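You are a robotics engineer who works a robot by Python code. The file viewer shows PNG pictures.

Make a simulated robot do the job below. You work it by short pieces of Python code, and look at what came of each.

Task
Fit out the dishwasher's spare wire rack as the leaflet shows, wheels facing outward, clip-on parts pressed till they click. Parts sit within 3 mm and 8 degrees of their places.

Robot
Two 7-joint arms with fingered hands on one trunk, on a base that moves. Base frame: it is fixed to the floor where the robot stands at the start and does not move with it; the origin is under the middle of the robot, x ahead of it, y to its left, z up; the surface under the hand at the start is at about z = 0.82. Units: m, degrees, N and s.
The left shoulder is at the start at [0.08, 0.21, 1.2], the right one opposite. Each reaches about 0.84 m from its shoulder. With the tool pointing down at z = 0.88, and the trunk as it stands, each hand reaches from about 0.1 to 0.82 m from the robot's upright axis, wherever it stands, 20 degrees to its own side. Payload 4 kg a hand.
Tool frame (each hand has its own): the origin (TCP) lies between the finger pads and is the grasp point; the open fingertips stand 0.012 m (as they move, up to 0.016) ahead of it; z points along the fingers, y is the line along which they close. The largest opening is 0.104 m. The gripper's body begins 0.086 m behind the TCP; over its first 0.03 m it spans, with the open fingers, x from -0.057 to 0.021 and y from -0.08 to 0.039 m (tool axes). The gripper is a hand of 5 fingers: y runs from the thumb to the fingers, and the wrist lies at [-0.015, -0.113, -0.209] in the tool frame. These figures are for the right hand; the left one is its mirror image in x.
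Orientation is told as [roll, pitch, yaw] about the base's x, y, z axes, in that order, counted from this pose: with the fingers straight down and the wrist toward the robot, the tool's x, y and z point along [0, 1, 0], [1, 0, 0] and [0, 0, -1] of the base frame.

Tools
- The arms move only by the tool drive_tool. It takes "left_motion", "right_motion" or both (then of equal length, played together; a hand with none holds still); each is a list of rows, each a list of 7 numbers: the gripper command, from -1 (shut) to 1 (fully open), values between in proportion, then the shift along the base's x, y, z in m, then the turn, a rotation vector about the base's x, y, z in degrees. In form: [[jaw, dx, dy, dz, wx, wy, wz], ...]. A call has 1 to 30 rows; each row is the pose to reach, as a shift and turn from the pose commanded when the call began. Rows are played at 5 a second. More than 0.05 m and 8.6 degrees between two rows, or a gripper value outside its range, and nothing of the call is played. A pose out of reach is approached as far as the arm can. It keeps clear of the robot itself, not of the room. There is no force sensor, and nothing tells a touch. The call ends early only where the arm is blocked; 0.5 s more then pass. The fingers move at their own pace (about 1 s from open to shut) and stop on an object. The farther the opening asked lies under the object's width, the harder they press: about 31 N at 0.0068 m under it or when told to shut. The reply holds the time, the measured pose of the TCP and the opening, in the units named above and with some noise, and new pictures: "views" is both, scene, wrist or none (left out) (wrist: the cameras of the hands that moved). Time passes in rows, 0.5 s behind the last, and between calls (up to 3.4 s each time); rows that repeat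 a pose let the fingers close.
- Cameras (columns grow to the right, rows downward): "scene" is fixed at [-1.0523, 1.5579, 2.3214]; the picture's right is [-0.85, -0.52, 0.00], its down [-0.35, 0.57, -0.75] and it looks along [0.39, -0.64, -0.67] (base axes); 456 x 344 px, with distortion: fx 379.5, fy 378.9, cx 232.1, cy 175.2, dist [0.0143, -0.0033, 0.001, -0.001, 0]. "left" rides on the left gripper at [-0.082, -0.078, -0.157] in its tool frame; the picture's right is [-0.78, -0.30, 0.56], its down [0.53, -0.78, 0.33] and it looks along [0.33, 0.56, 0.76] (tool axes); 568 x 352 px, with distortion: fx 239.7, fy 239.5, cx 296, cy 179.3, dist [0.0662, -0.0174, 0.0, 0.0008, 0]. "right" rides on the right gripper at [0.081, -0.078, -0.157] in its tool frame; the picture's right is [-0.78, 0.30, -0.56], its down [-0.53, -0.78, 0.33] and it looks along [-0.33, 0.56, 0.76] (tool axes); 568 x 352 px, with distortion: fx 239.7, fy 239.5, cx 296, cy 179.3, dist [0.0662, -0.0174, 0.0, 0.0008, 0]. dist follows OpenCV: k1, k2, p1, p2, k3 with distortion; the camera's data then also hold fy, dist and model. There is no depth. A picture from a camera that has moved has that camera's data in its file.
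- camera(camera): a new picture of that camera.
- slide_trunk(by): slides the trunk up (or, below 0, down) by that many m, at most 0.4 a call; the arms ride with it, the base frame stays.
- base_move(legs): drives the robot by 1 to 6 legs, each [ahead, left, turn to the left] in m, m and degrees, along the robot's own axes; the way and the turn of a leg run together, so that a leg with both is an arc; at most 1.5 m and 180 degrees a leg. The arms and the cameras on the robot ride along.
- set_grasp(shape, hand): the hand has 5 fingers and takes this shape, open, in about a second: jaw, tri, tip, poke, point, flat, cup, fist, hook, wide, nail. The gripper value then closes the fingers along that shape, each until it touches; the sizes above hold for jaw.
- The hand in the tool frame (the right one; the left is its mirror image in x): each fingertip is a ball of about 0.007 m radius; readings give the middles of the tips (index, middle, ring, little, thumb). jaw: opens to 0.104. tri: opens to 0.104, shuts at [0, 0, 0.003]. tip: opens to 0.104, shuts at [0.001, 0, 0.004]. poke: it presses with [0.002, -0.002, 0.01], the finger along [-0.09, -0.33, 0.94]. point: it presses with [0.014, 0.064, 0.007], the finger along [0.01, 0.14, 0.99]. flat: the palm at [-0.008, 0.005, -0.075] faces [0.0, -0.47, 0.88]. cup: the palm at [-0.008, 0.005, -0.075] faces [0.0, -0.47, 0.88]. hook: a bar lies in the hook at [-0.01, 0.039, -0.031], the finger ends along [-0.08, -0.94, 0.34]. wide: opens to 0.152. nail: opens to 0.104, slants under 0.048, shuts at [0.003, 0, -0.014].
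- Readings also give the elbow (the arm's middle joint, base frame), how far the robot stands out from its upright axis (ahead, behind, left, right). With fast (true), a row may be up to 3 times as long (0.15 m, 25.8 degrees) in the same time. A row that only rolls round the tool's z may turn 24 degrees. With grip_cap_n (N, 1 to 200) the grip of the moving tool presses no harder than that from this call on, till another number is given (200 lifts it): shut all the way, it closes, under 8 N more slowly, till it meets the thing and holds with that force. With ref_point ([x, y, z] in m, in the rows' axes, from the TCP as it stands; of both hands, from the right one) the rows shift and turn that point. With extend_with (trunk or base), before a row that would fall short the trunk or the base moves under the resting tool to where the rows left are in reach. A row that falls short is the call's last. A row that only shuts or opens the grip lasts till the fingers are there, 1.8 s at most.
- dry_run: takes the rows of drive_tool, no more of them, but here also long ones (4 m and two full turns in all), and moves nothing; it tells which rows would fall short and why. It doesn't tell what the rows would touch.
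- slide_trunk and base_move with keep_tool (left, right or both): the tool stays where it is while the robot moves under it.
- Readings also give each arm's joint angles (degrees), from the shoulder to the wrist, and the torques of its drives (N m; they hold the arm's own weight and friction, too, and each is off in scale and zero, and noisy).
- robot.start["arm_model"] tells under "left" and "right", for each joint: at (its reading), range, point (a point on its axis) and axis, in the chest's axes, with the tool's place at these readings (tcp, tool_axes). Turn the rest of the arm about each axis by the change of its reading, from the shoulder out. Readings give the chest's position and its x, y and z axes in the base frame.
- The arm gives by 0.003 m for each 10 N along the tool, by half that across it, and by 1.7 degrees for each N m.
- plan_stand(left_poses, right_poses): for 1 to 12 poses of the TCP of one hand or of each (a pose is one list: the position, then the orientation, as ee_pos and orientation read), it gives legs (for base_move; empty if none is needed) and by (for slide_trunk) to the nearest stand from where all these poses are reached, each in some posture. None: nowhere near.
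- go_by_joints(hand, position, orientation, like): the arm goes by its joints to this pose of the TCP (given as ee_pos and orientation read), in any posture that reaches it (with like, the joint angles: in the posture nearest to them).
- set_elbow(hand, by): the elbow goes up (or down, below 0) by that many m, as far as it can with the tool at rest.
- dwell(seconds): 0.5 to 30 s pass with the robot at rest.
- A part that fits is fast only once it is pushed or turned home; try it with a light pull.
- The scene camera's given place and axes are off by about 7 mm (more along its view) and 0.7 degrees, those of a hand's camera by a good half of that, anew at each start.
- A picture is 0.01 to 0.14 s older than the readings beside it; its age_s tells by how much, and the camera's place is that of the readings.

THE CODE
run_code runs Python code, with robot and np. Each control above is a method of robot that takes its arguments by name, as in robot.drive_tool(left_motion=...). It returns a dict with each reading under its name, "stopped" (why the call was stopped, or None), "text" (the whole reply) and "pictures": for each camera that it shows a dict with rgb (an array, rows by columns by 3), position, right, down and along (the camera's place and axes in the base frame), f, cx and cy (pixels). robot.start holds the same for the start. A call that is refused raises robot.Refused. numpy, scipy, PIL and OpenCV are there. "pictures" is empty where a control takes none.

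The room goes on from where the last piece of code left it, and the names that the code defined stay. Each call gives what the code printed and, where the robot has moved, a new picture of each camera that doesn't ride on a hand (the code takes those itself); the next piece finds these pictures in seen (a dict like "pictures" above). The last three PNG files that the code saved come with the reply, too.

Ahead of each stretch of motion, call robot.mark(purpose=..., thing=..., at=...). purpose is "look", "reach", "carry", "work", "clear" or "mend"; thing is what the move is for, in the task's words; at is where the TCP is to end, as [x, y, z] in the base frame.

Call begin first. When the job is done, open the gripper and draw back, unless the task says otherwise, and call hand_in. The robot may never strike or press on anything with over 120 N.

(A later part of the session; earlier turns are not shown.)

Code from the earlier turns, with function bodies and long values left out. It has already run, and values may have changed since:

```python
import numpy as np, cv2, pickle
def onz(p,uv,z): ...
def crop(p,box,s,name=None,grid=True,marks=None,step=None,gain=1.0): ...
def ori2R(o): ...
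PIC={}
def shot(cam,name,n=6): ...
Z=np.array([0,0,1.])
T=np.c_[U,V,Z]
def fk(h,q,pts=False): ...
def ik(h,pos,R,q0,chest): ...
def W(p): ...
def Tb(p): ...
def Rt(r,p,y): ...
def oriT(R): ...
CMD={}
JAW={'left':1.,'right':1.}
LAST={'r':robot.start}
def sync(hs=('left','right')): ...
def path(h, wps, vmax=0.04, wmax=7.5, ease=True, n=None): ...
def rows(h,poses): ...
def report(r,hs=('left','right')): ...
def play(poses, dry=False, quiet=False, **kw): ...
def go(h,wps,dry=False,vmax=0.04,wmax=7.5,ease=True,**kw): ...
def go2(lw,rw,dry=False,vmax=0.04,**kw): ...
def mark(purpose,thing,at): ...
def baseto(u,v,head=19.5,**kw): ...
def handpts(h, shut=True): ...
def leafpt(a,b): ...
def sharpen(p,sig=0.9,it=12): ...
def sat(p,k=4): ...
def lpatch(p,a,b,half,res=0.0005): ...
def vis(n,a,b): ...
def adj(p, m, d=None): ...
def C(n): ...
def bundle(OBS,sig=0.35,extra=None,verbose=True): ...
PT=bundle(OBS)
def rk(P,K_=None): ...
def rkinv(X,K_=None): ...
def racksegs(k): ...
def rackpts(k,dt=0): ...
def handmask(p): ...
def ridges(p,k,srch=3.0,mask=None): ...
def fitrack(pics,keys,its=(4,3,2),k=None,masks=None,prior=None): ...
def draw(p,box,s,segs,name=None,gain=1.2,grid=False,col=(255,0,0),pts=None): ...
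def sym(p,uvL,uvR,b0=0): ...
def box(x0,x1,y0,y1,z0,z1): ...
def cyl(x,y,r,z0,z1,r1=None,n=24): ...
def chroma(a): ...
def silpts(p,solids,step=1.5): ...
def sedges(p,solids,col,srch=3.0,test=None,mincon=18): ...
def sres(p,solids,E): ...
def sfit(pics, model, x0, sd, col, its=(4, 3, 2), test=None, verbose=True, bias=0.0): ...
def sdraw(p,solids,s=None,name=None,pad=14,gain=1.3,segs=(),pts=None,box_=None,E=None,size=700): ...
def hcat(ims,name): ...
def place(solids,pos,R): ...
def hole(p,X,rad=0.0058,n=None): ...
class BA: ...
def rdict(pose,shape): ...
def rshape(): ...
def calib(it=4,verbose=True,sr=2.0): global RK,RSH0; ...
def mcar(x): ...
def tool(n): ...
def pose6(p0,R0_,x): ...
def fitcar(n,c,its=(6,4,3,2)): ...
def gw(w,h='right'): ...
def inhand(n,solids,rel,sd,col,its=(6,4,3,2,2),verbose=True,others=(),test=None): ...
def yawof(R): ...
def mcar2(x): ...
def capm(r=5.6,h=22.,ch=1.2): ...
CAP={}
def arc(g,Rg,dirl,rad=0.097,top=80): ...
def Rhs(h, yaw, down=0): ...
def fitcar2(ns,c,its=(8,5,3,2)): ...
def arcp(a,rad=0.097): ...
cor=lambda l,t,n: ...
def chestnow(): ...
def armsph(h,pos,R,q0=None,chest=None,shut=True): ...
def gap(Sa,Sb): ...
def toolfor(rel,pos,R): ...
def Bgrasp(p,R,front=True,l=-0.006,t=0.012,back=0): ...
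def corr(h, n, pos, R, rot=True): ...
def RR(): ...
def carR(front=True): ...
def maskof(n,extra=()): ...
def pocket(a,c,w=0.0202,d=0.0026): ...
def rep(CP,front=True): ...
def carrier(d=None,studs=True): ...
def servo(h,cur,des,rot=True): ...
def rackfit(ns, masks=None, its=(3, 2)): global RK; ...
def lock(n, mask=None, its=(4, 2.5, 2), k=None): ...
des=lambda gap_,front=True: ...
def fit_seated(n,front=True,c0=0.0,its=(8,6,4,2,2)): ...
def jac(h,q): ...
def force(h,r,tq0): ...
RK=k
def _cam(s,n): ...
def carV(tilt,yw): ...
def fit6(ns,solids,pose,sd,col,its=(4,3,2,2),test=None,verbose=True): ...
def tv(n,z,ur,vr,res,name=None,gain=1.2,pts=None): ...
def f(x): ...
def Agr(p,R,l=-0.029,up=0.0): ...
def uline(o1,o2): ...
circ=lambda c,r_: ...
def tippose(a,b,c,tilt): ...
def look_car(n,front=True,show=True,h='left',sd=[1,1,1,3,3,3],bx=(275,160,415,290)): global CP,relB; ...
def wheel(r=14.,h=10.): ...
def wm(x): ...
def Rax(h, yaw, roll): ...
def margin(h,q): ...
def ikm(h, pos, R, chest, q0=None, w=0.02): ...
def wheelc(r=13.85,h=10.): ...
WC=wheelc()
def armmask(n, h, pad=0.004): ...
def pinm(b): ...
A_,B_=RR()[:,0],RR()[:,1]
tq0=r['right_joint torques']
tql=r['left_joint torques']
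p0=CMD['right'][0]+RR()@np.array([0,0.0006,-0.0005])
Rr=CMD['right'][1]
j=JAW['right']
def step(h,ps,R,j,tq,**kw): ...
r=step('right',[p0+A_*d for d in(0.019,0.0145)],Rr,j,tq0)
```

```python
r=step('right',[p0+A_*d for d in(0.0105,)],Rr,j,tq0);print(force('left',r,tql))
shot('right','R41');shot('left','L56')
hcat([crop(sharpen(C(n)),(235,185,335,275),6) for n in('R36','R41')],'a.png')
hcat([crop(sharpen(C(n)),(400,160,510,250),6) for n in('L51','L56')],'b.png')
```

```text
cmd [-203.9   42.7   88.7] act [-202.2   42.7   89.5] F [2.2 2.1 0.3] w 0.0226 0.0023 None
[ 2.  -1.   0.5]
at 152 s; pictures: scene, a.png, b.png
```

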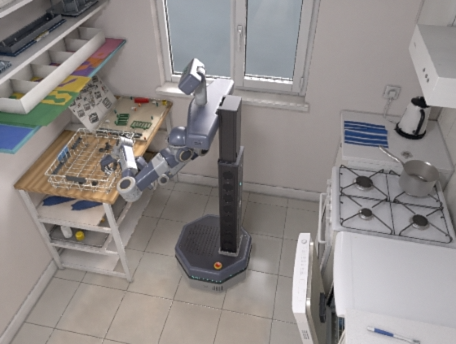

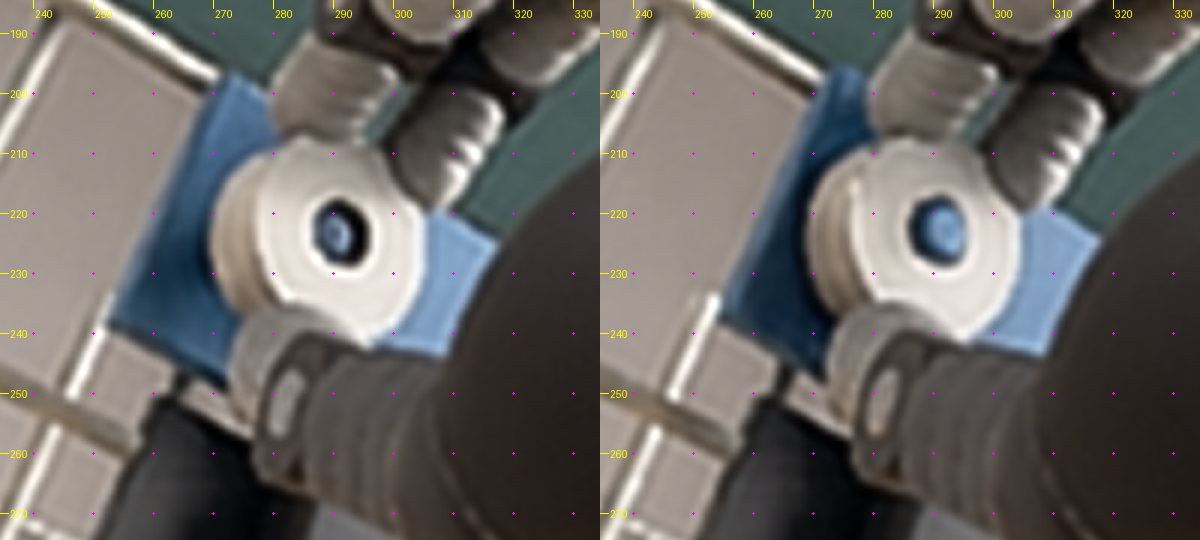

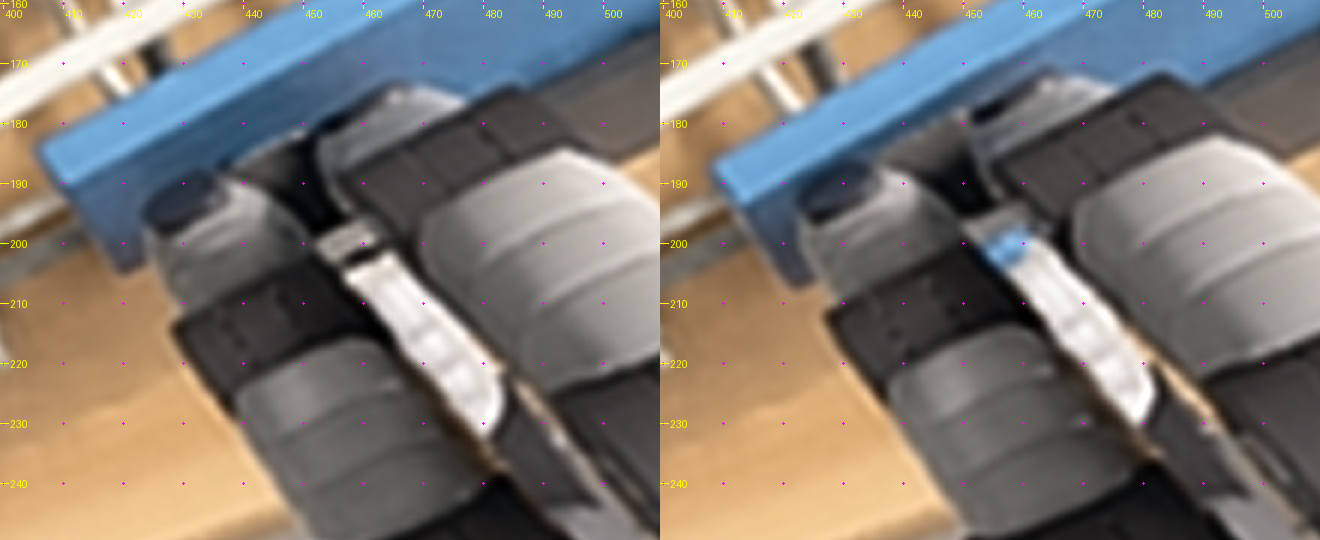

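```python
r=step('right',[p0+A_*0.012+Z*0.005],Rr,j,tq0);print(force('left',r,tql))
shot('right','R42');shot('left','L57')
hcat([crop(sharpen(C(n)),(215,180,335,290),5) for n in('R41','R42')],'a.png')
hcat([crop(sharpen(C(n)),(390,90,568,250),4) for n in('L56','L57')],'b.png')
```

```text
cmd [-202.4   42.7   93.7] act [-202.2   42.    92.5] F [ 0.6  0.8 -3.6] w 0.0224 0.0023 None
[ 1.7 -0.8  0.9]
at 153 s; pictures: scene, a.png, b.png
```

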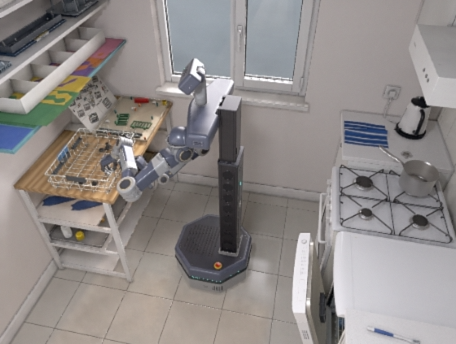

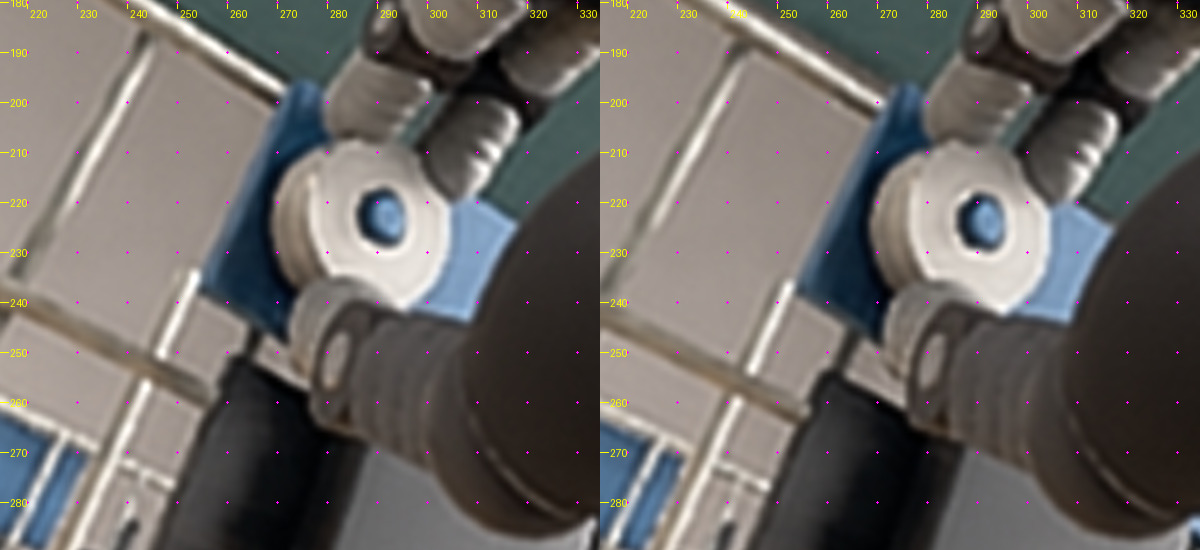

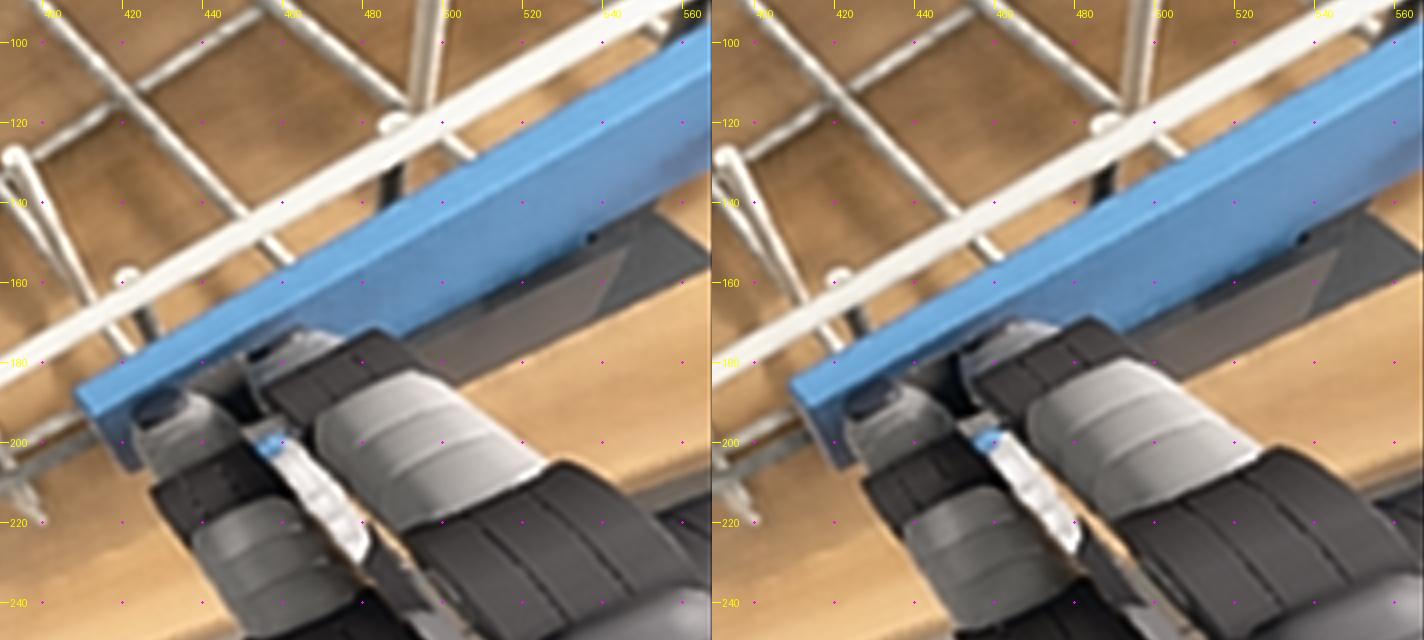

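```python
mark('clear','wheel',W([0.47,0.08,0.99]))
pn=p0+A_*0.0135
pl,Rl=CMD['left']
play({'right':[(pn,Rr,gw(0.03)),(pn,Rr,gw(0.042)),(pn-A_*0.01,Rr,gw(0.042)),(pn-A_*0.035,Rr,gw(0.042))],'left':[(pl,Rl,gw(0.012,'left')),(pl,Rl,gw(0.03,'left')),(pl+Z*0.008,Rl,gw(0.035,'left')),(pl+Z*0.035,Rl,gw(0.035,'left'))]},quiet=True)
shot('right','R43');shot('left','L58')
rw=[(W([0.42,0.24,0.965]),Rt(0,-70,5),gw(0.04)),(W([0.47,0.06,0.99]),Rt(0,-35,12),gw(0.04))]
lw=[(pl+Z*0.065-B_*0.04,Rl,gw(0.035,'left'))]
r=go2(lw,rw)
hcat([crop(sharpen(C('R43')),(200,180,335,290),5),crop(sharpen(C('L58')),(390,120,568,280),4)],'a.png')
shot('left','L59');crop(PIC['L59'],(0,0,568,352),2,'b.png',grid=False)
```

```text
t 158.6 stopped None base [-0.1134, 0.2495, 18.8] chest [-0.1103, 0.2524, 1.1992]
  left uvz [0.4964 0.3931 0.9994] ori [0.1 0.  4. ] err [ 1.6 -0.2 -0.5] [0.1 0.  0.1] w 0.0363 elb [0.285 0.674 1.142] 
    q [37.1, 79.6, -79.5, 105.5, 47.7, -89.1, 67.0] tq [-1.93, 12.81, 4.87, -0.34, -0.87, 0.15, 0.02]
  right uvz [0.4701 0.0591 0.9897] ori [ -0.3 -35.   12.1] err [ 0.1 -0.9 -0.3] [-0.2 -0.1 -0.1] w 0.0409 elb [ 0.021 -0.084  0.939] 
    q [-84.6, -30.3, 86.3, 125.5, 28.5, -46.6, 5.8] tq [0.46, -3.55, 2.33, 3.47, -0.09, 0.78, 0.21]
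at 159 s; pictures: scene, a.png, b.png
```

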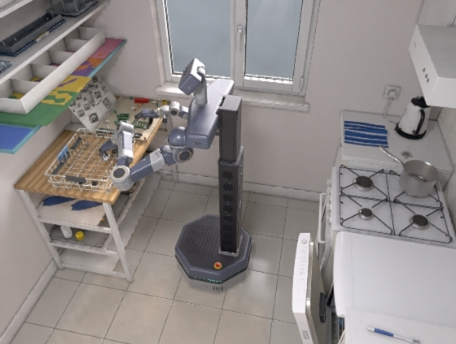

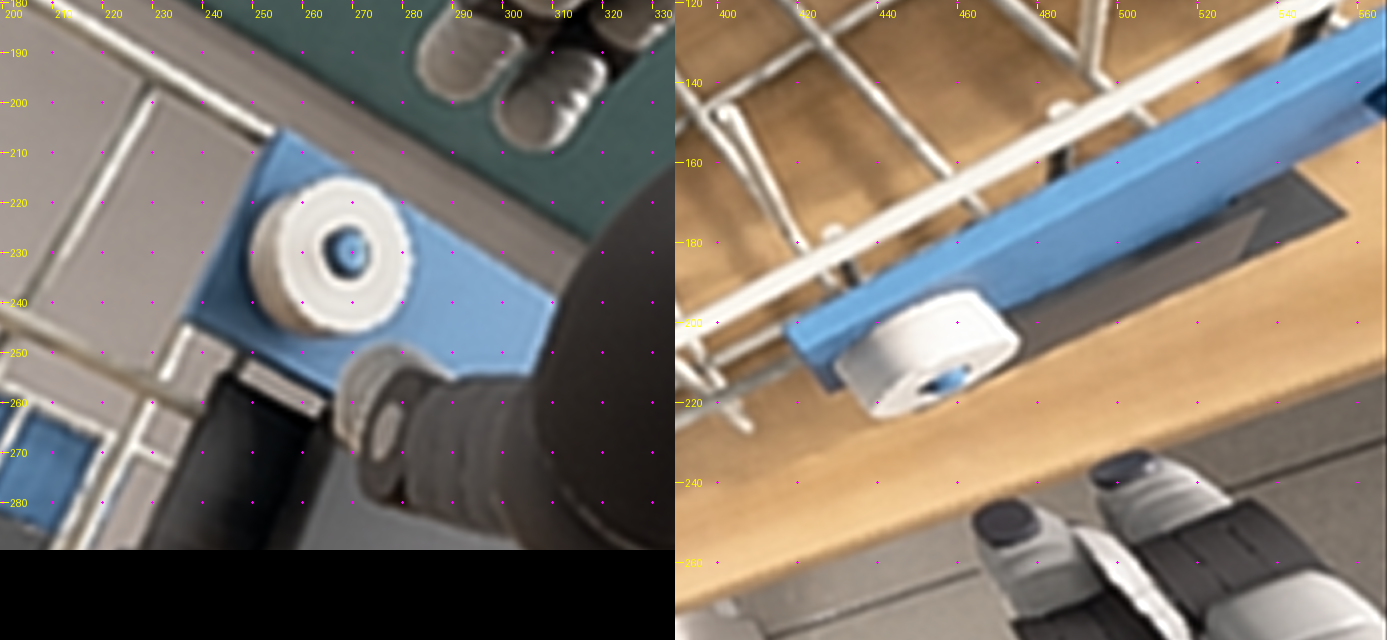

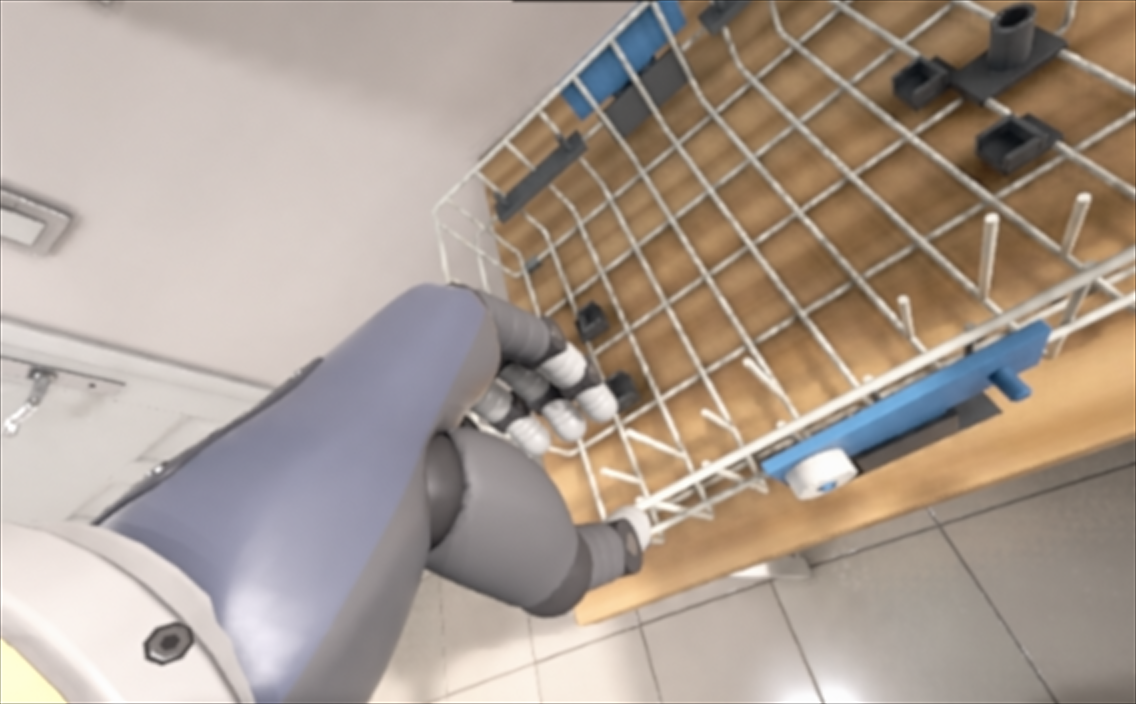

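```python
w3=PT['w3'].copy();mark('reach','wheel',w3)
r=baseto(0.11,0.07)
hv=W([0.7114,-0.3336,0.872]);R3_=Rt(0,0,22)
rw=[(W([0.70,-0.31,0.92]),Rt(0,0,22),gw(0.04)),(hv,R3_,gw(0.04))]
go('right',rw,dry=True)
r=go('right',rw)
shot('right','R44');crop(PIC['R44'],(0,0,568,352),2,'b.png',grid=False)
crop(sharpen(PIC['R44']),(180,130,380,290),5,'a.png')
```

```text
t 161.0 stopped None base [0.0795, 0.1, 19.5] chest [0.0859, 0.1012, 1.1993]
  left uvz [0.6292 0.1887 0.9993] ori [ 0.3 -0.1  4.3] err [ 1.9 -2.  -0.5] [ 0.2 -0.  -0.1] w 0.0363 elb [0.413 0.469 1.14 ] 
    q [37.1, 79.6, -79.4, 105.5, 47.7, -89.1, 67.0] tq [-1.51, 13.43, 5.24, 0.22, -0.94, 0.09, 0.07]
  right uvz [ 0.6053 -0.1459  0.9893] ori [ -0.1 -35.   12.5] err [ 2.4 -2.5 -0.6] [-0. -0.  0.] w 0.0409 elb [ 0.155 -0.291  0.94 ] 
    q [-84.6, -30.4, 86.3, 125.5, 28.5, -46.5, 5.8] tq [1.03, -3.27, 1.96, 3.49, -0.21, 0.81, 0.18]
right hand would fall short: row 5, 6, 7, 8 (row 5: joint 1, 2 at its end (1 is at the shoulder); short by 0.024 m and 4.0 degrees; another posture of the arm reaches the last pose; with extend_with the robot looks for a place from which the rows are in reach)
right fingertips at the last pose, as now bent (base frame): [[0.798, -0.053, 0.868], [0.81, -0.066, 0.868], [0.795, -0.101, 0.928], [0.803, -0.111, 0.934], [0.763, -0.096, 0.869]]
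t 162.5 stopped None base [0.0795, 0.1001, 19.5] chest [0.0863, 0.1009, 1.1992]
  right uvz [ 0.6719 -0.2643  0.9387] ori [ -0.7 -10.3  19.5] err [-39.5  69.3  66.7] [ 3.  -9.9 -2.6] w 0.0409 elb [ 0.248 -0.411  1.074] 
    q [-106.3, -66.5, 98.8, 90.5, 71.3, -51.2, -7.8] tq [1.16, -10.23, 5.68, 2.0, -0.12, 0.72, 0.2]
at 162 s; pictures: scene, b.png, a.png
```

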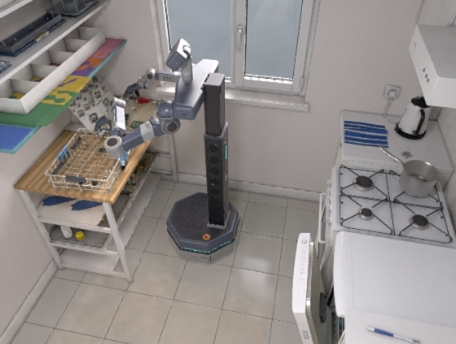

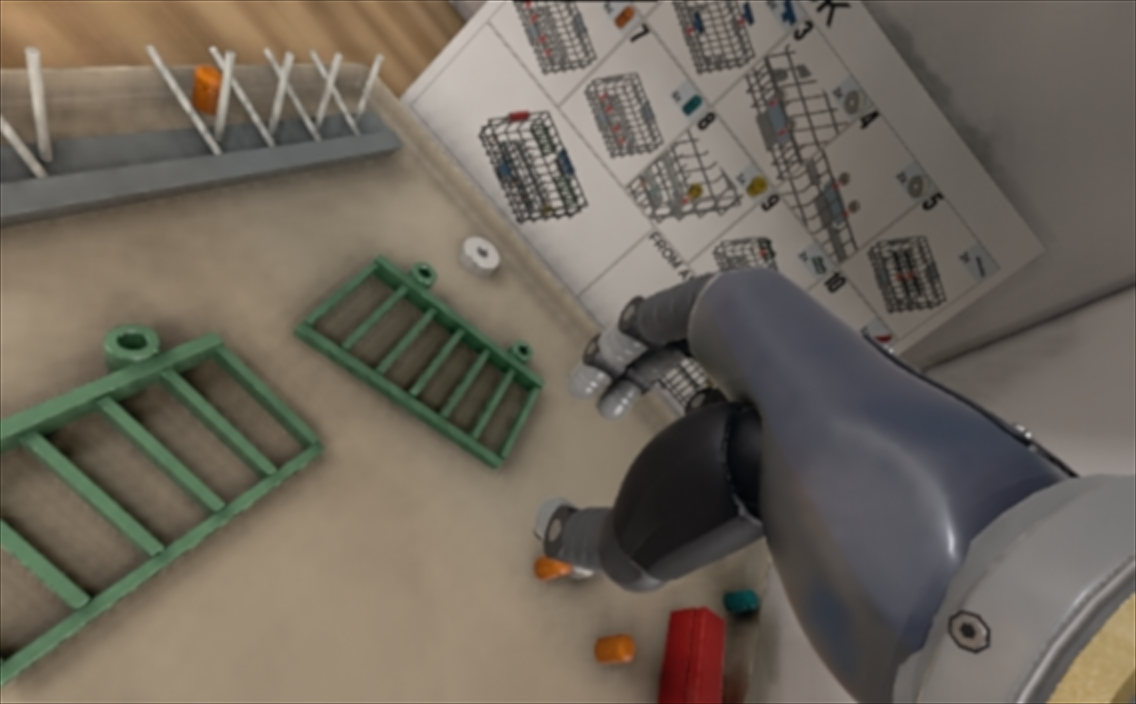

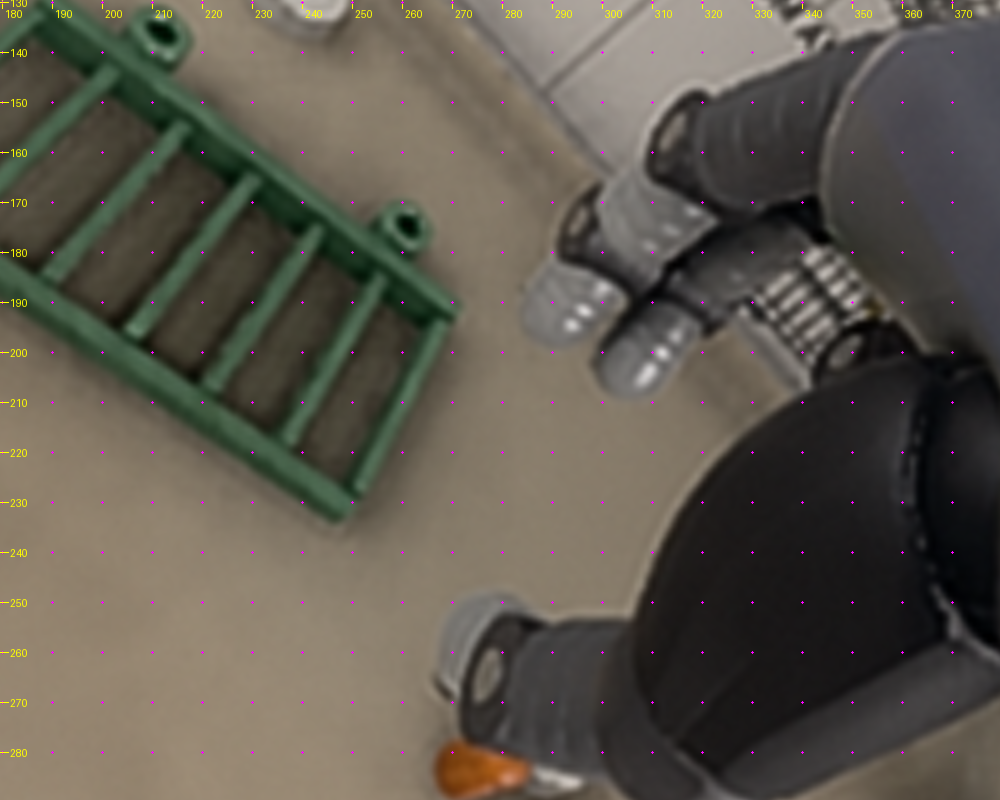

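```python
sync(('right',))
q0=np.array(LAST['r']['right_joint angles']);ch=chestnow()
def sweep(h,q0,q1,n=11):
    for t in np.linspace(0,1,n):
        q=q0+(q1-q0)*t;tcp,R,P=fk(h,q,True);tcp=ch[1]@tcp+ch[0];R=ch[1]@R;P=P@ch[1].T+ch[0]
        s=handpts(h,False);S=(tcp+s[:,:3]@R.T)@T
        print(round(t,1),Tb(tcp).round(3),oriT(R),'elb',Tb(P[3]).round(2),'wr',Tb(P[5]).round(2),'minz',(S[:,2]-s[:,3]).min().round(3),'minv',(S[:,1]-s[:,3]).min().round(3),'maxu',(S[:,0]+s[:,3]).max().round(3))
tg=W([0.705,-0.32,0.93])
for like in ([17,20,-10,100,7,-85,-3],[-20,40,20,80,-10,-85,-3],[-45,45,50,80,-40,-75,-3]):
    q1,e,P=ik('right',tg,Rt(0,0,22),like,ch);print(q1.round(),e);sweep('right',q0,q1,6)
```

```text
[ 31.  49.  -3.  67.  30. -90. -43.] 0.003804824954488164
0.0 [ 0.67  -0.266  0.942] [ -0.7 -10.4  19.5] elb [ 0.25 -0.41  1.08] wr [ 0.53 -0.33  1.13] minz 0.919 minv -0.382 maxu 0.751
0.2 [ 0.485 -0.285  0.721] [14.4 13.   8.4] elb [ 0.13 -0.35  0.98] wr [ 0.43 -0.36  0.94] minz 0.684 minv -0.415 maxu 0.568
0.4 [ 0.415 -0.134  0.648] [33.8 19.1 13.9] elb [ 0.11 -0.22  0.92] wr [ 0.39 -0.27  0.84] minz 0.593 minv -0.327 maxu 0.496
0.6 [ 0.511 -0.032  0.698] [40.8  7.8 20.7] elb [ 0.19 -0.13  0.9 ] wr [ 0.48 -0.2   0.86] minz 0.649 minv -0.257 maxu 0.598
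0.8 [ 0.653 -0.099  0.805] [26.9 -3.8 24.2] elb [ 0.31 -0.15  0.92] wr [ 0.58 -0.25  0.98] minz 0.776 minv -0.304 maxu 0.743
1.0 [ 0.705 -0.32   0.93 ] [-0. -0. 22.] elb [ 0.38 -0.26  0.99] wr [ 0.61 -0.38  1.14] minz 0.917 minv -0.431 maxu 0.791
[ 15.  52.  26.  67.  10. -95. -55.] 0.0031443880133958423
0.0 [ 0.67  -0.266  0.942] [ -0.7 -10.4  19.5] elb [ 0.25 -0.41  1.08] wr [ 0.53 -0.33  1.13] minz 0.919 minv -0.382 maxu 0.751
0.2 [ 0.509 -0.307  0.737] [ 9.  10.5  9.2] elb [ 0.14 -0.35  0.98] wr [ 0.44 -0.37  0.96] minz 0.706 minv -0.421 maxu 0.593
0.4 [ 0.431 -0.192  0.647] [23.5 18.5 13.1] elb [ 0.12 -0.22  0.92] wr [ 0.41 -0.3   0.86] minz 0.598 minv -0.352 maxu 0.515
0.6 [ 0.502 -0.092  0.671] [30.9 11.4 20.4] elb [ 0.19 -0.12  0.9 ] wr [ 0.47 -0.23  0.86] minz 0.624 minv -0.286 maxu 0.59
0.8 [ 0.638 -0.133  0.775] [21.7  1.  23.9] elb [ 0.32 -0.11  0.93] wr [ 0.57 -0.26  0.97] minz 0.745 minv -0.316 maxu 0.728
1.0 [ 0.705 -0.32   0.93 ] [-0.  0. 22.] elb [ 0.41 -0.19  1.  ] wr [ 0.61 -0.38  1.14] minz 0.917 minv -0.431 maxu 0.791
[  3.  60.  53.  67. -11. -95. -68.] 0.003967424675395388
0.0 [ 0.67  -0.266  0.942] [ -0.7 -10.4  19.5] elb [ 0.25 -0.41  1.08] wr [ 0.53 -0.33  1.13] minz 0.919 minv -0.382 maxu 0.751
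0.2 [ 0.532 -0.323  0.75 ] [4.3 7.5 9.6] elb [ 0.15 -0.34  0.97] wr [ 0.45 -0.37  0.97] minz 0.726 minv -0.423 maxu 0.616
0.4 [ 0.454 -0.234  0.649] [14.5 16.7 11.7] elb [ 0.14 -0.21  0.91] wr [ 0.42 -0.31  0.87] minz 0.609 minv -0.365 maxu 0.539
0.6 [ 0.508 -0.14   0.658] [21.6 13.1 18.6] elb [ 0.21 -0.1   0.9 ] wr [ 0.47 -0.25  0.87] minz 0.616 minv -0.302 maxu 0.597
0.8 [ 0.634 -0.161  0.76 ] [16.5  4.1 22.7] elb [ 0.34 -0.07  0.95] wr [ 0.57 -0.27  0.96] minz 0.73 minv -0.322 maxu 0.724
1.0 [ 0.705 -0.32   0.93 ] [-0.  0. 22.] elb [ 0.45 -0.14  1.04] wr [ 0.61 -0.38  1.14] minz 0.917 minv -0.431 maxu 0.791
at 162 s; pictures: none, as the robot has not moved
```

```python
A=(W([0.585,-0.17,0.985]),Rt(0,-28,15))
qa,e,P=ik('right',*A,[-84.6,-30.4,86.3,125.5,28.5,-46.5,5.8],ch);print(qa.round(),e,Tb(P[3]))
for B in [(W([0.62,-0.20,0.98]),Rt(0,-15,18)),(W([0.66,-0.26,0.96]),Rt(0,-10,20))]:
  for like in ([10,10,-10,120,7,-70,-3],[-20,10,20,120,7,-70,-3]):
    q1,e,P=ik('right',*B,like,ch);print(q1.round(),e);sweep('right',qa,q1,6)
go('right',[(A[0],A[1],gw(0.04))],dry=True)
```

```text
[-85. -39.  91. 125.  41. -52.   4.] 0.0015087096419970343 [ 0.15507395 -0.33198237  0.96652945]
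[ 25.  26.  -2. 111.  32. -92. -26.] 0.0027039219845880536
0.0 [ 0.585 -0.17   0.985] [ -0. -28.  15.] elb [ 0.16 -0.33  0.97] wr [ 0.4  -0.24  1.12] minz 0.945 minv -0.291 maxu 0.659
0.2 [ 0.538 -0.166  0.893] [ 10.3 -14.9   6.4] elb [ 0.11 -0.26  0.93] wr [ 0.38 -0.24  1.06] minz 0.866 minv -0.29 maxu 0.613
0.4 [ 0.528 -0.125  0.867] [18.6 -9.9  5. ] elb [ 0.12 -0.19  0.91] wr [ 0.39 -0.22  1.04] minz 0.844 minv -0.274 maxu 0.603
0.6 [ 0.558 -0.103  0.891] [ 21.3 -12.2   7.5] elb [ 0.17 -0.14  0.9 ] wr [ 0.42 -0.21  1.05] minz 0.866 minv -0.267 maxu 0.634
0.8 [ 0.599 -0.127  0.937] [ 14.8 -16.4  12.4] elb [ 0.24 -0.14  0.9 ] wr [ 0.45 -0.23  1.1 ] minz 0.908 minv -0.284 maxu 0.677
1.0 [ 0.62 -0.2   0.98] [ -0. -15.  18.] elb [ 0.29 -0.19  0.92] wr [ 0.47 -0.26  1.15] minz 0.953 minv -0.32 maxu 0.699
[  3.  28.  25. 111.  24. -97. -35.] 0.0030873218785866887
0.0 [ 0.585 -0.17   0.985] [ -0. -28.  15.] elb [ 0.16 -0.33  0.97] wr [ 0.4  -0.24  1.12] minz 0.945 minv -0.291 maxu 0.659
0.2 [ 0.548 -0.178  0.903] [  6.4 -16.3   7.7] elb [ 0.12 -0.26  0.93] wr [ 0.39 -0.24  1.07] minz 0.874 minv -0.293 maxu 0.622
0.4 [ 0.535 -0.153  0.869] [ 12.  -10.4   6.4] elb [ 0.13 -0.19  0.91] wr [ 0.39 -0.23  1.05] minz 0.847 minv -0.282 maxu 0.61
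0.6 [ 0.555 -0.133  0.88 ] [ 14.4 -10.4   8.8] elb [ 0.18 -0.14  0.9 ] wr [ 0.42 -0.22  1.06] minz 0.857 minv -0.276 maxu 0.632
0.8 [ 0.591 -0.146  0.922] [ 10.6 -13.5  13. ] elb [ 0.25 -0.12  0.9 ] wr [ 0.45 -0.23  1.09] minz 0.896 minv -0.289 maxu 0.67
1.0 [ 0.62 -0.2   0.98] [ -0. -15.  18.] elb [ 0.32 -0.14  0.92] wr [ 0.47 -0.26  1.15] minz 0.953 minv -0.32 maxu 0.699
[ 29.  35.  -1.  93.  34. -92. -35.] 0.00345637409525314
0.0 [ 0.585 -0.17   0.985] [ -0. -28.  15.] elb [ 0.16 -0.33  0.97] wr [ 0.4  -0.24  1.12] minz 0.945 minv -0.291 maxu 0.659
0.2 [ 0.542 -0.172  0.874] [ 11.6 -13.1   4.9] elb [ 0.11 -0.25  0.93] wr [ 0.39 -0.24  1.05] minz 0.849 minv -0.297 maxu 0.616
0.4 [ 0.541 -0.128  0.837] [21.1 -7.5  4.1] elb [ 0.13 -0.17  0.9 ] wr [ 0.41 -0.23  1.01] minz 0.817 minv -0.282 maxu 0.616
0.6 [ 0.587 -0.108  0.861] [ 23.9 -10.2   8.1] elb [ 0.2  -0.13  0.9 ] wr [ 0.46 -0.23  1.02] minz 0.839 minv -0.281 maxu 0.665
0.8 [ 0.64  -0.152  0.912] [ 16.  -14.1  14.4] elb [ 0.28 -0.15  0.91] wr [ 0.51 -0.26  1.07] minz 0.885 minv -0.316 maxu 0.72
1.0 [ 0.66 -0.26  0.96] [ -0. -10.  20.] elb [ 0.33 -0.22  0.94] wr [ 0.53 -0.32  1.15] minz 0.938 minv -0.38 maxu 0.741
[ 12.  37.  23.  93.  23. -97. -45.] 0.0037743429913646358
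0.0 [ 0.585 -0.17   0.985] [ -0. -28.  15.] elb [ 0.16 -0.33  0.97] wr [ 0.4  -0.24  1.12] minz 0.945 minv -0.291 maxu 0.659
0.2 [ 0.55  -0.19   0.881] [  7.4 -14.    5.6] elb [ 0.12 -0.25  0.93] wr [ 0.39 -0.25  1.05] minz 0.855 minv -0.302 maxu 0.623
0.4 [ 0.543 -0.162  0.834] [14.2 -6.9  4.5] elb [ 0.14 -0.17  0.9 ] wr [ 0.41 -0.24  1.02] minz 0.815 minv -0.293 maxu 0.618
0.6 [ 0.578 -0.143  0.843] [17.1 -7.1  8.3] elb [ 0.21 -0.12  0.9 ] wr [ 0.45 -0.24  1.02] minz 0.824 minv -0.293 maxu 0.656
0.8 [ 0.629 -0.173  0.891] [ 12.4 -10.5  14.2] elb [ 0.29 -0.12  0.92] wr [ 0.5  -0.27  1.07] minz 0.869 minv -0.322 maxu 0.709
1.0 [ 0.66 -0.26  0.96] [ -0. -10.  20.] elb [ 0.36 -0.17  0.95] wr [ 0.53 -0.32  1.15] minz 0.938 minv -0.38 maxu 0.741
every row is in reach
right fingertips at the last pose, as now bent (base frame): [[0.626, 0.056, 0.994], [0.636, 0.042, 0.994], [0.598, -0.005, 1.031], [0.601, -0.017, 1.036], [0.591, 0.021, 0.969]]
at 162 s; pictures: scene
```

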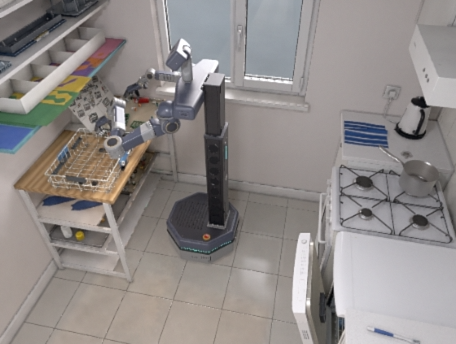

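```python
A=(W([0.565,-0.14,0.97]),Rt(0,-35,10))
mark('mend','wheel',A[0])
r=go('right',[(A[0],A[1],gw(0.04))])
r=robot.set_elbow(hand='right',by=-0.1);sync(('right',));report(r,['right']);print(r['text'][:300])
rw=[(W([0.66,-0.22,0.95]),Rt(0,-15,15),gw(0.04)),(W([0.705,-0.32,0.91]),Rt(0,0,22),gw(0.04)),(hv,R3_,gw(0.04))]
d=go('right',rw,dry=True)
```

```text
t 164.3 stopped None base [0.0795, 0.1, 19.5] chest [0.0861, 0.1012, 1.1997]
  right uvz [ 0.5686 -0.1418  0.9711] ori [ -0.1 -35.    9.9] err [ 3.6 -1.8  1.1] [-0.1 -0.  -0.2] w 0.0409 elb [ 0.099 -0.269  0.939] 
    q [-61.7, -29.0, 62.3, 130.9, 20.9, -41.8, 6.7] tq [0.55, -1.3, 1.72, 4.11, -0.12, 0.79, 0.22]
t 166.4 stopped None base [0.0795, 0.1, 19.5] chest [0.0857, 0.1017, 1.199]
  right uvz [ 0.5675 -0.1398  0.971 ] ori [ -0.2 -34.8  10. ] err [ 0.5 -0.8  0.5] [-0.2  0.2 -0.1] w 0.0409 elb [ 0.117 -0.132  0.909] 
    q [4.7, -10.3, 11.0, 131.0, 30.9, -54.0, -25.8] tq [0.33, 4.21, -0.82, 4.31, 0.46, 0.7, 0.24]
time_s: 166.4
left_ee_pos: [0.5278, 0.3886, 0.9997]
left_orientation: [0.2, -0.1, 23.8]
left_grip_width: 0.0363
left_shape: jaw
left_fingertips: [[-0.0062, 0.024, 0.0038], [0.0116, 0.0248, 0.0036], [0.0287, 0.026, -0.0003], [0.043, 0.0271, -0.0121], [0.0002, -0.0262, 0.0023]]
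left_joint angles: [37.
every row is in reach
right fingertips at the last pose, as now bent (base frame): [[0.797, -0.055, 0.868], [0.808, -0.067, 0.868], [0.794, -0.103, 0.928], [0.801, -0.112, 0.934], [0.761, -0.098, 0.869]]
at 166 s; pictures: scene
```

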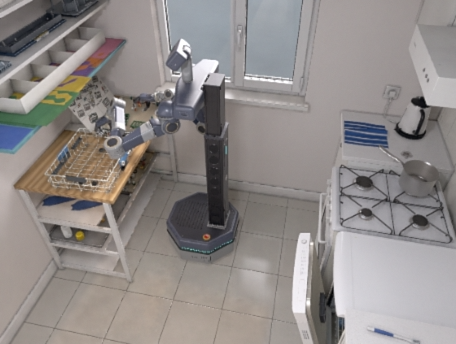

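```python
def okdry(poses):
    n=max(len(v) for v in poses.values());poses={h:v+[v[-1]]*(n-len(v)) for h,v in poses.items()};k=max(1,int(np.ceil(n/30)))
    t=robot.dry_run(**{h+'_motion':rows(h,v[::-1][::k][::-1]) for h,v in poses.items()})['text']
    if 'every row is in reach' not in t: raise RuntimeError(t[:700])
def splay(poses,**kw):
    okdry(poses);return play(poses,**kw)
def sgo(h,wps,vmax=0.04,wmax=7.5,**kw): return splay({h:path(h,wps,vmax,wmax)},**kw)
def sgo2(lw,rw,vmax=0.04,**kw):
    n=max(len(path('left',lw,vmax)),len(path('right',rw,vmax)))
    return splay({'left':path('left',lw,vmax,n=n),'right':path('right',rw,vmax,n=n)},**kw)
mark('reach','wheel',w3)
r=sgo('right',rw)
shot('right','R45');crop(PIC['R45'],(0,0,568,352),2,'b.png',grid=False)
crop(sharpen(PIC['R45']),(180,150,380,310),5,'a.png')
```

```text
t 168.8 stopped None base [0.0795, 0.1, 19.5] chest [0.0854, 0.1021, 1.1988]
  right uvz [ 0.711  -0.3358  0.8703] ori [ 0.   0.  22.1] err [-0.4 -2.2 -1.7] [0.  0.  0.1] w 0.0409 elb [ 0.376 -0.233  0.98 ] 
    q [26.8, 46.9, 8.3, 59.5, 24.1, -84.1, -53.5] tq [0.35, 15.39, -0.93, 4.38, 0.53, 0.31, 0.23]
at 169 s; pictures: scene, b.png, a.png
```

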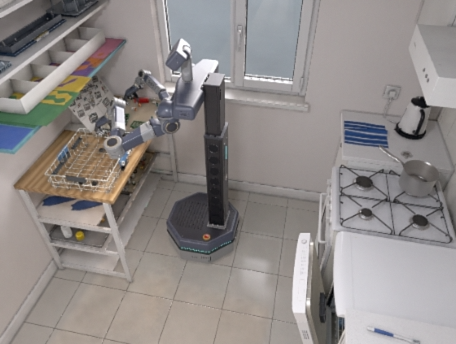

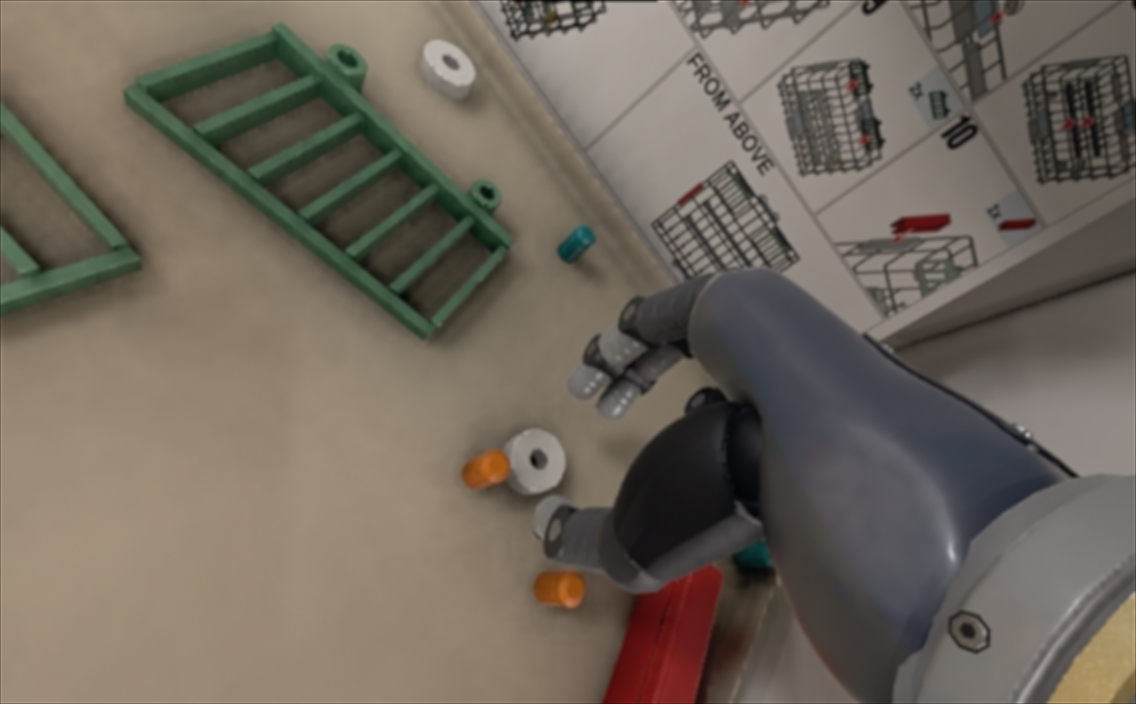

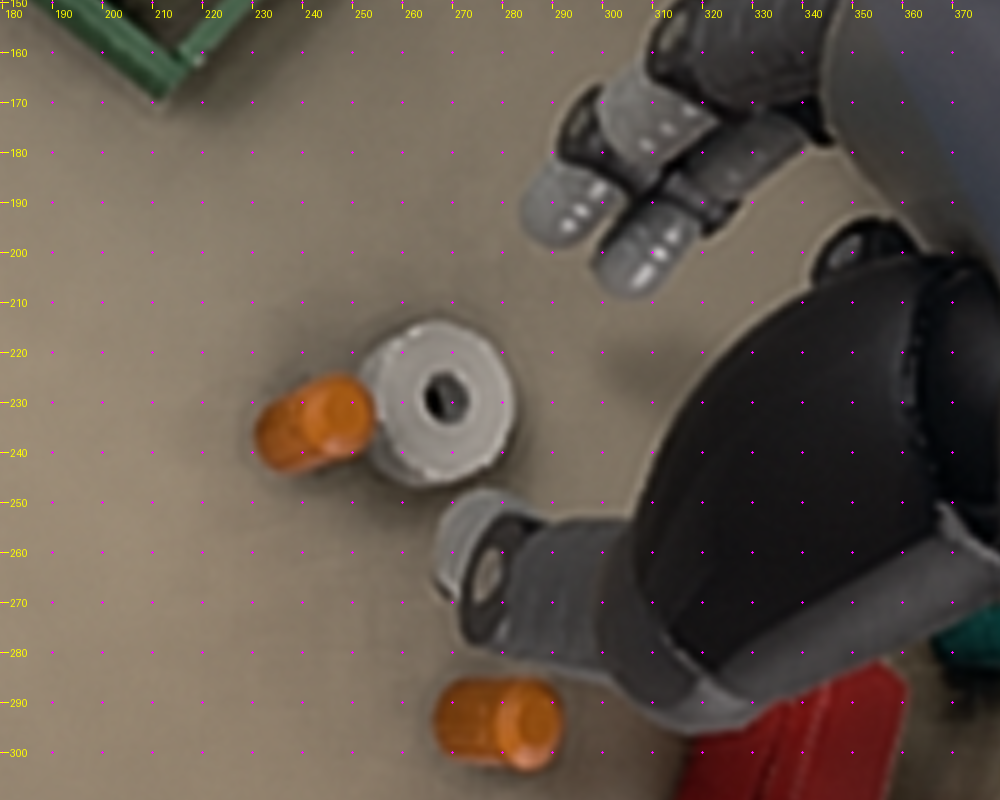

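```python
tp,tR=tool('R45')
pz=fit6(['R45'],WC,(W([0.7114,-0.3336,0.8293]),T),[3,3,0.3,0.01,0.01,0.01],'any',test=lambda p,q,ci,co:q[0]>256)
print('w3',Tb(pz[0]),(tR.T@(pz[0]-tp)*1e3).round(1))
h=hole(C('R45'),pz[0]+Z*0.005);hp=onz(C('R45'),h,0.8343);print(h,Tb(hp),(tR.T@(hp-tp)*1e3).round(1))
CP=capm(5.7,22.)
for nm,px in(('o3',(247,232)),('o4',(285,294))):
    g=onz(C('R45'),px,0.846)-Z*0.022
    c=fit6(['R45'],CP,(g,T),[2,2,0.3,0.01,0.01,0.01],'orange');print(nm,Tb(c[0])*1e3,(tR.T@(c[0]-pz[0])*1e3).round(1));CAP[nm][:3]=Tb(c[0])*1e3
print(Tb(tp),Tb(CMD['right'][0]))
```

```text
n [49] med 0.15 x [ 1.7   0.88  0.07 -0.    0.    0.  ] sd [0.22 0.15 0.29 0.01 0.01 0.01]
w3 [ 0.71309542 -0.33272274  0.8293703 ] [ 0.3  1.3 41.6]
(np.float64(268.57462698772497), np.float64(229.19619982455376)) [ 0.71281362 -0.33238206  0.8343    ] [ 0.8  1.2 36.7]
n [39] med 0.36 x [ 0.35 -0.43  0.07  0.    0.    0.  ] sd [0.25 0.15 0.3  0.01 0.01 0.01]
o3 [ 690.38368439 -319.30451484  824.06900027] [ 20.9 -16.    5.3]
n [41] med 0.23 x [ 0.54 -0.17  0.1   0.    0.   -0.  ] sd [0.18 0.21 0.3  0.01 0.01 0.01]
o4 [ 683.2160223  -376.65294259  824.09633163] [-29.5 -44.2   5. ]
[ 0.71186845 -0.33366795  0.87099105] [ 0.7114 -0.3336  0.872 ]
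at 169 s; pictures: none, as the robot has not moved
```

```python
tq0=LAST['r']['right_joint torques']
R=CMD['right'][1];p=CMD['right'][0]+tR@np.array([0.0004,0.001,0.0358])
mark('reach','wheel',p)
r=splay({'right':path('right',[(p,R,gw(0.038))],n=4)+[(p,R,gw(0.015))]*3},grip_cap_n=12)
print(force('right',r,tq0),r['right_fingertips'])
shot('right','R46')
REL0=(np.array([0,0.0,0.0054]),np.diag([1,-1,-1.]))
rel=inhand('R46',WC,REL0,[2,2,1.5,3,3,0.01],'any',its=(3,2,2))
print((rel[0]*1e3).round(1),rel[1][:,2].round(3))
sdraw(sharpen(C('R46')),place(WC,*LAST['pose']),name='a.png',pad=40)
```

```text
t 171.1 stopped None base [0.0795, 0.1, 19.5] chest [0.0853, 0.1021, 1.1988]
  right uvz [ 0.712  -0.3369  0.8352] ori [ 0.  -0.1 22.1] err [-0.3 -4.2 -1. ] [ 0.  -0.1  0.1] w 0.0241 elb [ 0.368 -0.229  0.973] 
    q [26.8, 44.8, 8.5, 56.1, 24.7, -79.2, -56.1] tq [0.88, 14.33, -0.77, 4.19, 0.51, 0.07, 0.21]
[ 1.2 -0.1  0.5] [[0.0088, 0.0182, 0.0043], [-0.0097, 0.016, 0.0038], [-0.0244, -0.0073, -0.0611], [-0.0357, -0.0081, -0.0651], [-0.0008, -0.0182, 0.0021]]
n [62] med 0.23 x [0.88 0.19 0.84 0.42 1.92 0.  ] sd [0.41 0.43 0.8  2.07 1.9  0.01]
[ 0.9 -0.2  4.6] [ 0.033  0.007 -0.999]
at 171 s; pictures: scene, a.png
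```

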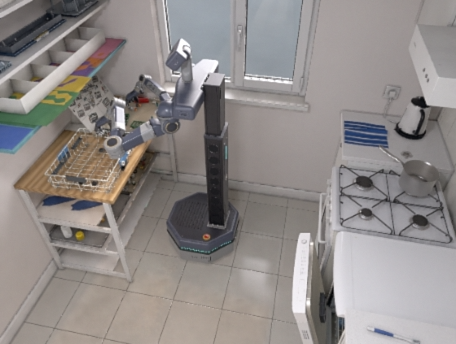

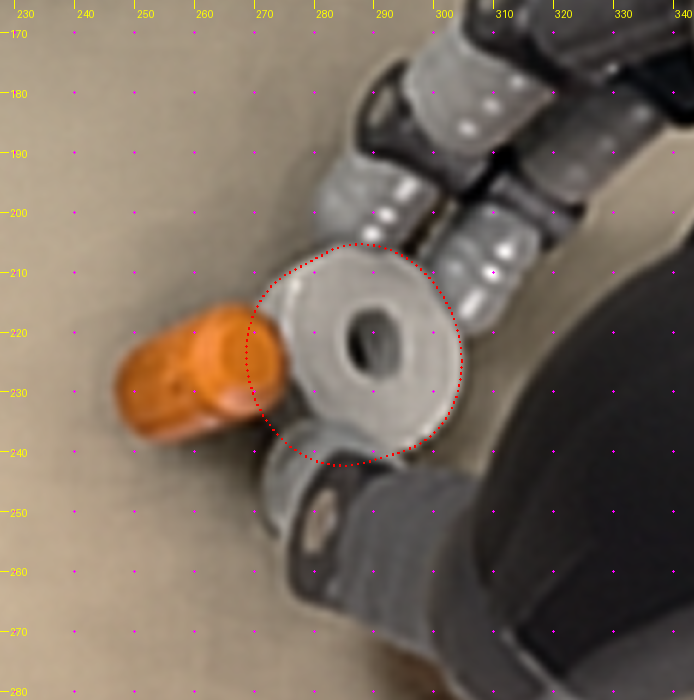

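```python
PRE=rk([-0.240,-0.04,0.089]);mark('carry','wheel',PRE)
p,R=CMD['right'];j=JAW['right']
rw=[(p+Z*0.05,R,j),(W([0.68,-0.26,0.94]),Rt(0,-15,16),j),(W([0.585,-0.06,0.995]),Rt(0,-45,5),j)]
r=splay({'right':[(p+Z*0.008,R,j)]+path('right',rw)[1:]})
shot('right','R47');rel=inhand('R47',WC,rel,[1,1,1,3,3,0.01],'any',its=(3,2,2));print((rel[0]*1e3).round(1),rel[1][:,2].round(3))
assert r['right_grip_width']>0.02
r=baseto(-0.02,0.20)
BR=rk([-0.1765,0.10,0.1155]);RB=RR()@ori2R([0,0,0]);Rh=Rax('right',RK['yaw'],90)
lw=[(BR+Z*0.035,RB,gw(0.035,'left'))]
rw=[(W([0.435,0.17,0.965]),Rt(0,-70,4),j),(PRE,Rh,j)]
r=sgo2(lw,rw)
shot('right','R48');shot('left','L60')
crop(PIC['R48'],(0,0,568,352),2,'a.png',grid=False)
crop(PIC['L60'],(0,0,568,352),2,'b.png',grid=False)
```

```text
t 173.9 stopped None base [0.0795, 0.1, 19.5] chest [0.0829, 0.1026, 1.1975]
  right uvz [ 0.586  -0.0624  0.9945] ori [ -0.2 -44.9   5.3] err [ 1.  -2.4 -0.5] [-0.1  0.1  0.2] w 0.0212 elb [ 0.104 -0.15   0.912] 
    q [-4.2, -12.8, -9.1, 129.6, -14.4, -35.5, 10.7] tq [0.44, 3.1, -0.77, 4.63, -0.16, 0.84, 0.16]
n [61] med 0.47 x [-0.09  0.15 -0.71  1.52 -1.26 -0.  ] sd [0.32 0.4  0.74 2.1  1.94 0.01]
[ 0.8 -0.3  5.3] [ 0.012  0.034 -0.999]
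t 176.0 stopped None base [-0.0819, 0.1785, 19.5] chest [-0.0768, 0.1792, 1.1973]
  left uvz [0.5015 0.3168 0.9989] ori [ 0.2 -0.1  4.3] err [ 0.4 -0.8 -0.8] [-0.  -0.1 -0.1] w 0.0363 elb [0.287 0.598 1.142] 
    q [37.2, 79.6, -79.5, 105.4, 47.7, -89.0, 66.9] tq [-2.44, 12.85, 5.14, -0.44, -0.85, 0.17, -0.01]
  right uvz [0.4599 0.0638 0.9941] ori [ -0.2 -44.8   5.2] err [ 0.6  0.2 -2.2] [-0.   0.1  0.1] w 0.0211 elb [-0.022 -0.025  0.908] 
    q [-4.2, -12.8, -9.0, 129.6, -14.2, -35.6, 10.6] tq [0.83, 3.97, -0.88, 4.07, -0.15, 0.82, 0.2]
t 179.6 stopped None base [-0.0819, 0.1785, 19.5] chest [-0.0786, 0.1795, 1.1987]
  left uvz [0.4951 0.3925 0.9718] ori [ 0.  -0.1  3.8] err [ 1.  -0.4  0.9] [ 0.  -0.1 -0. ] w 0.0363 elb [0.222 0.649 1.12 ] 
    q [53.4, 75.1, -83.1, 109.4, 46.8, -80.7, 57.0] tq [-1.95, 12.66, 5.23, 0.25, -0.79, 0.25, 0.04]
  right uvz [0.4405 0.2468 0.908 ] ori [-46.4 -89.7  50.2] err [ 0.3 -2.2 -1.4] [-0.2  0.2 -0. ] w 0.021 elb [ 0.071 -0.017  0.897] 
    q [-44.0, 4.6, -11.7, 61.8, -139.3, -77.5, 132.8] tq [0.84, 6.84, -0.77, 4.46, -0.87, -0.61, 0.18]
at 180 s; pictures: scene, a.png, b.png
```

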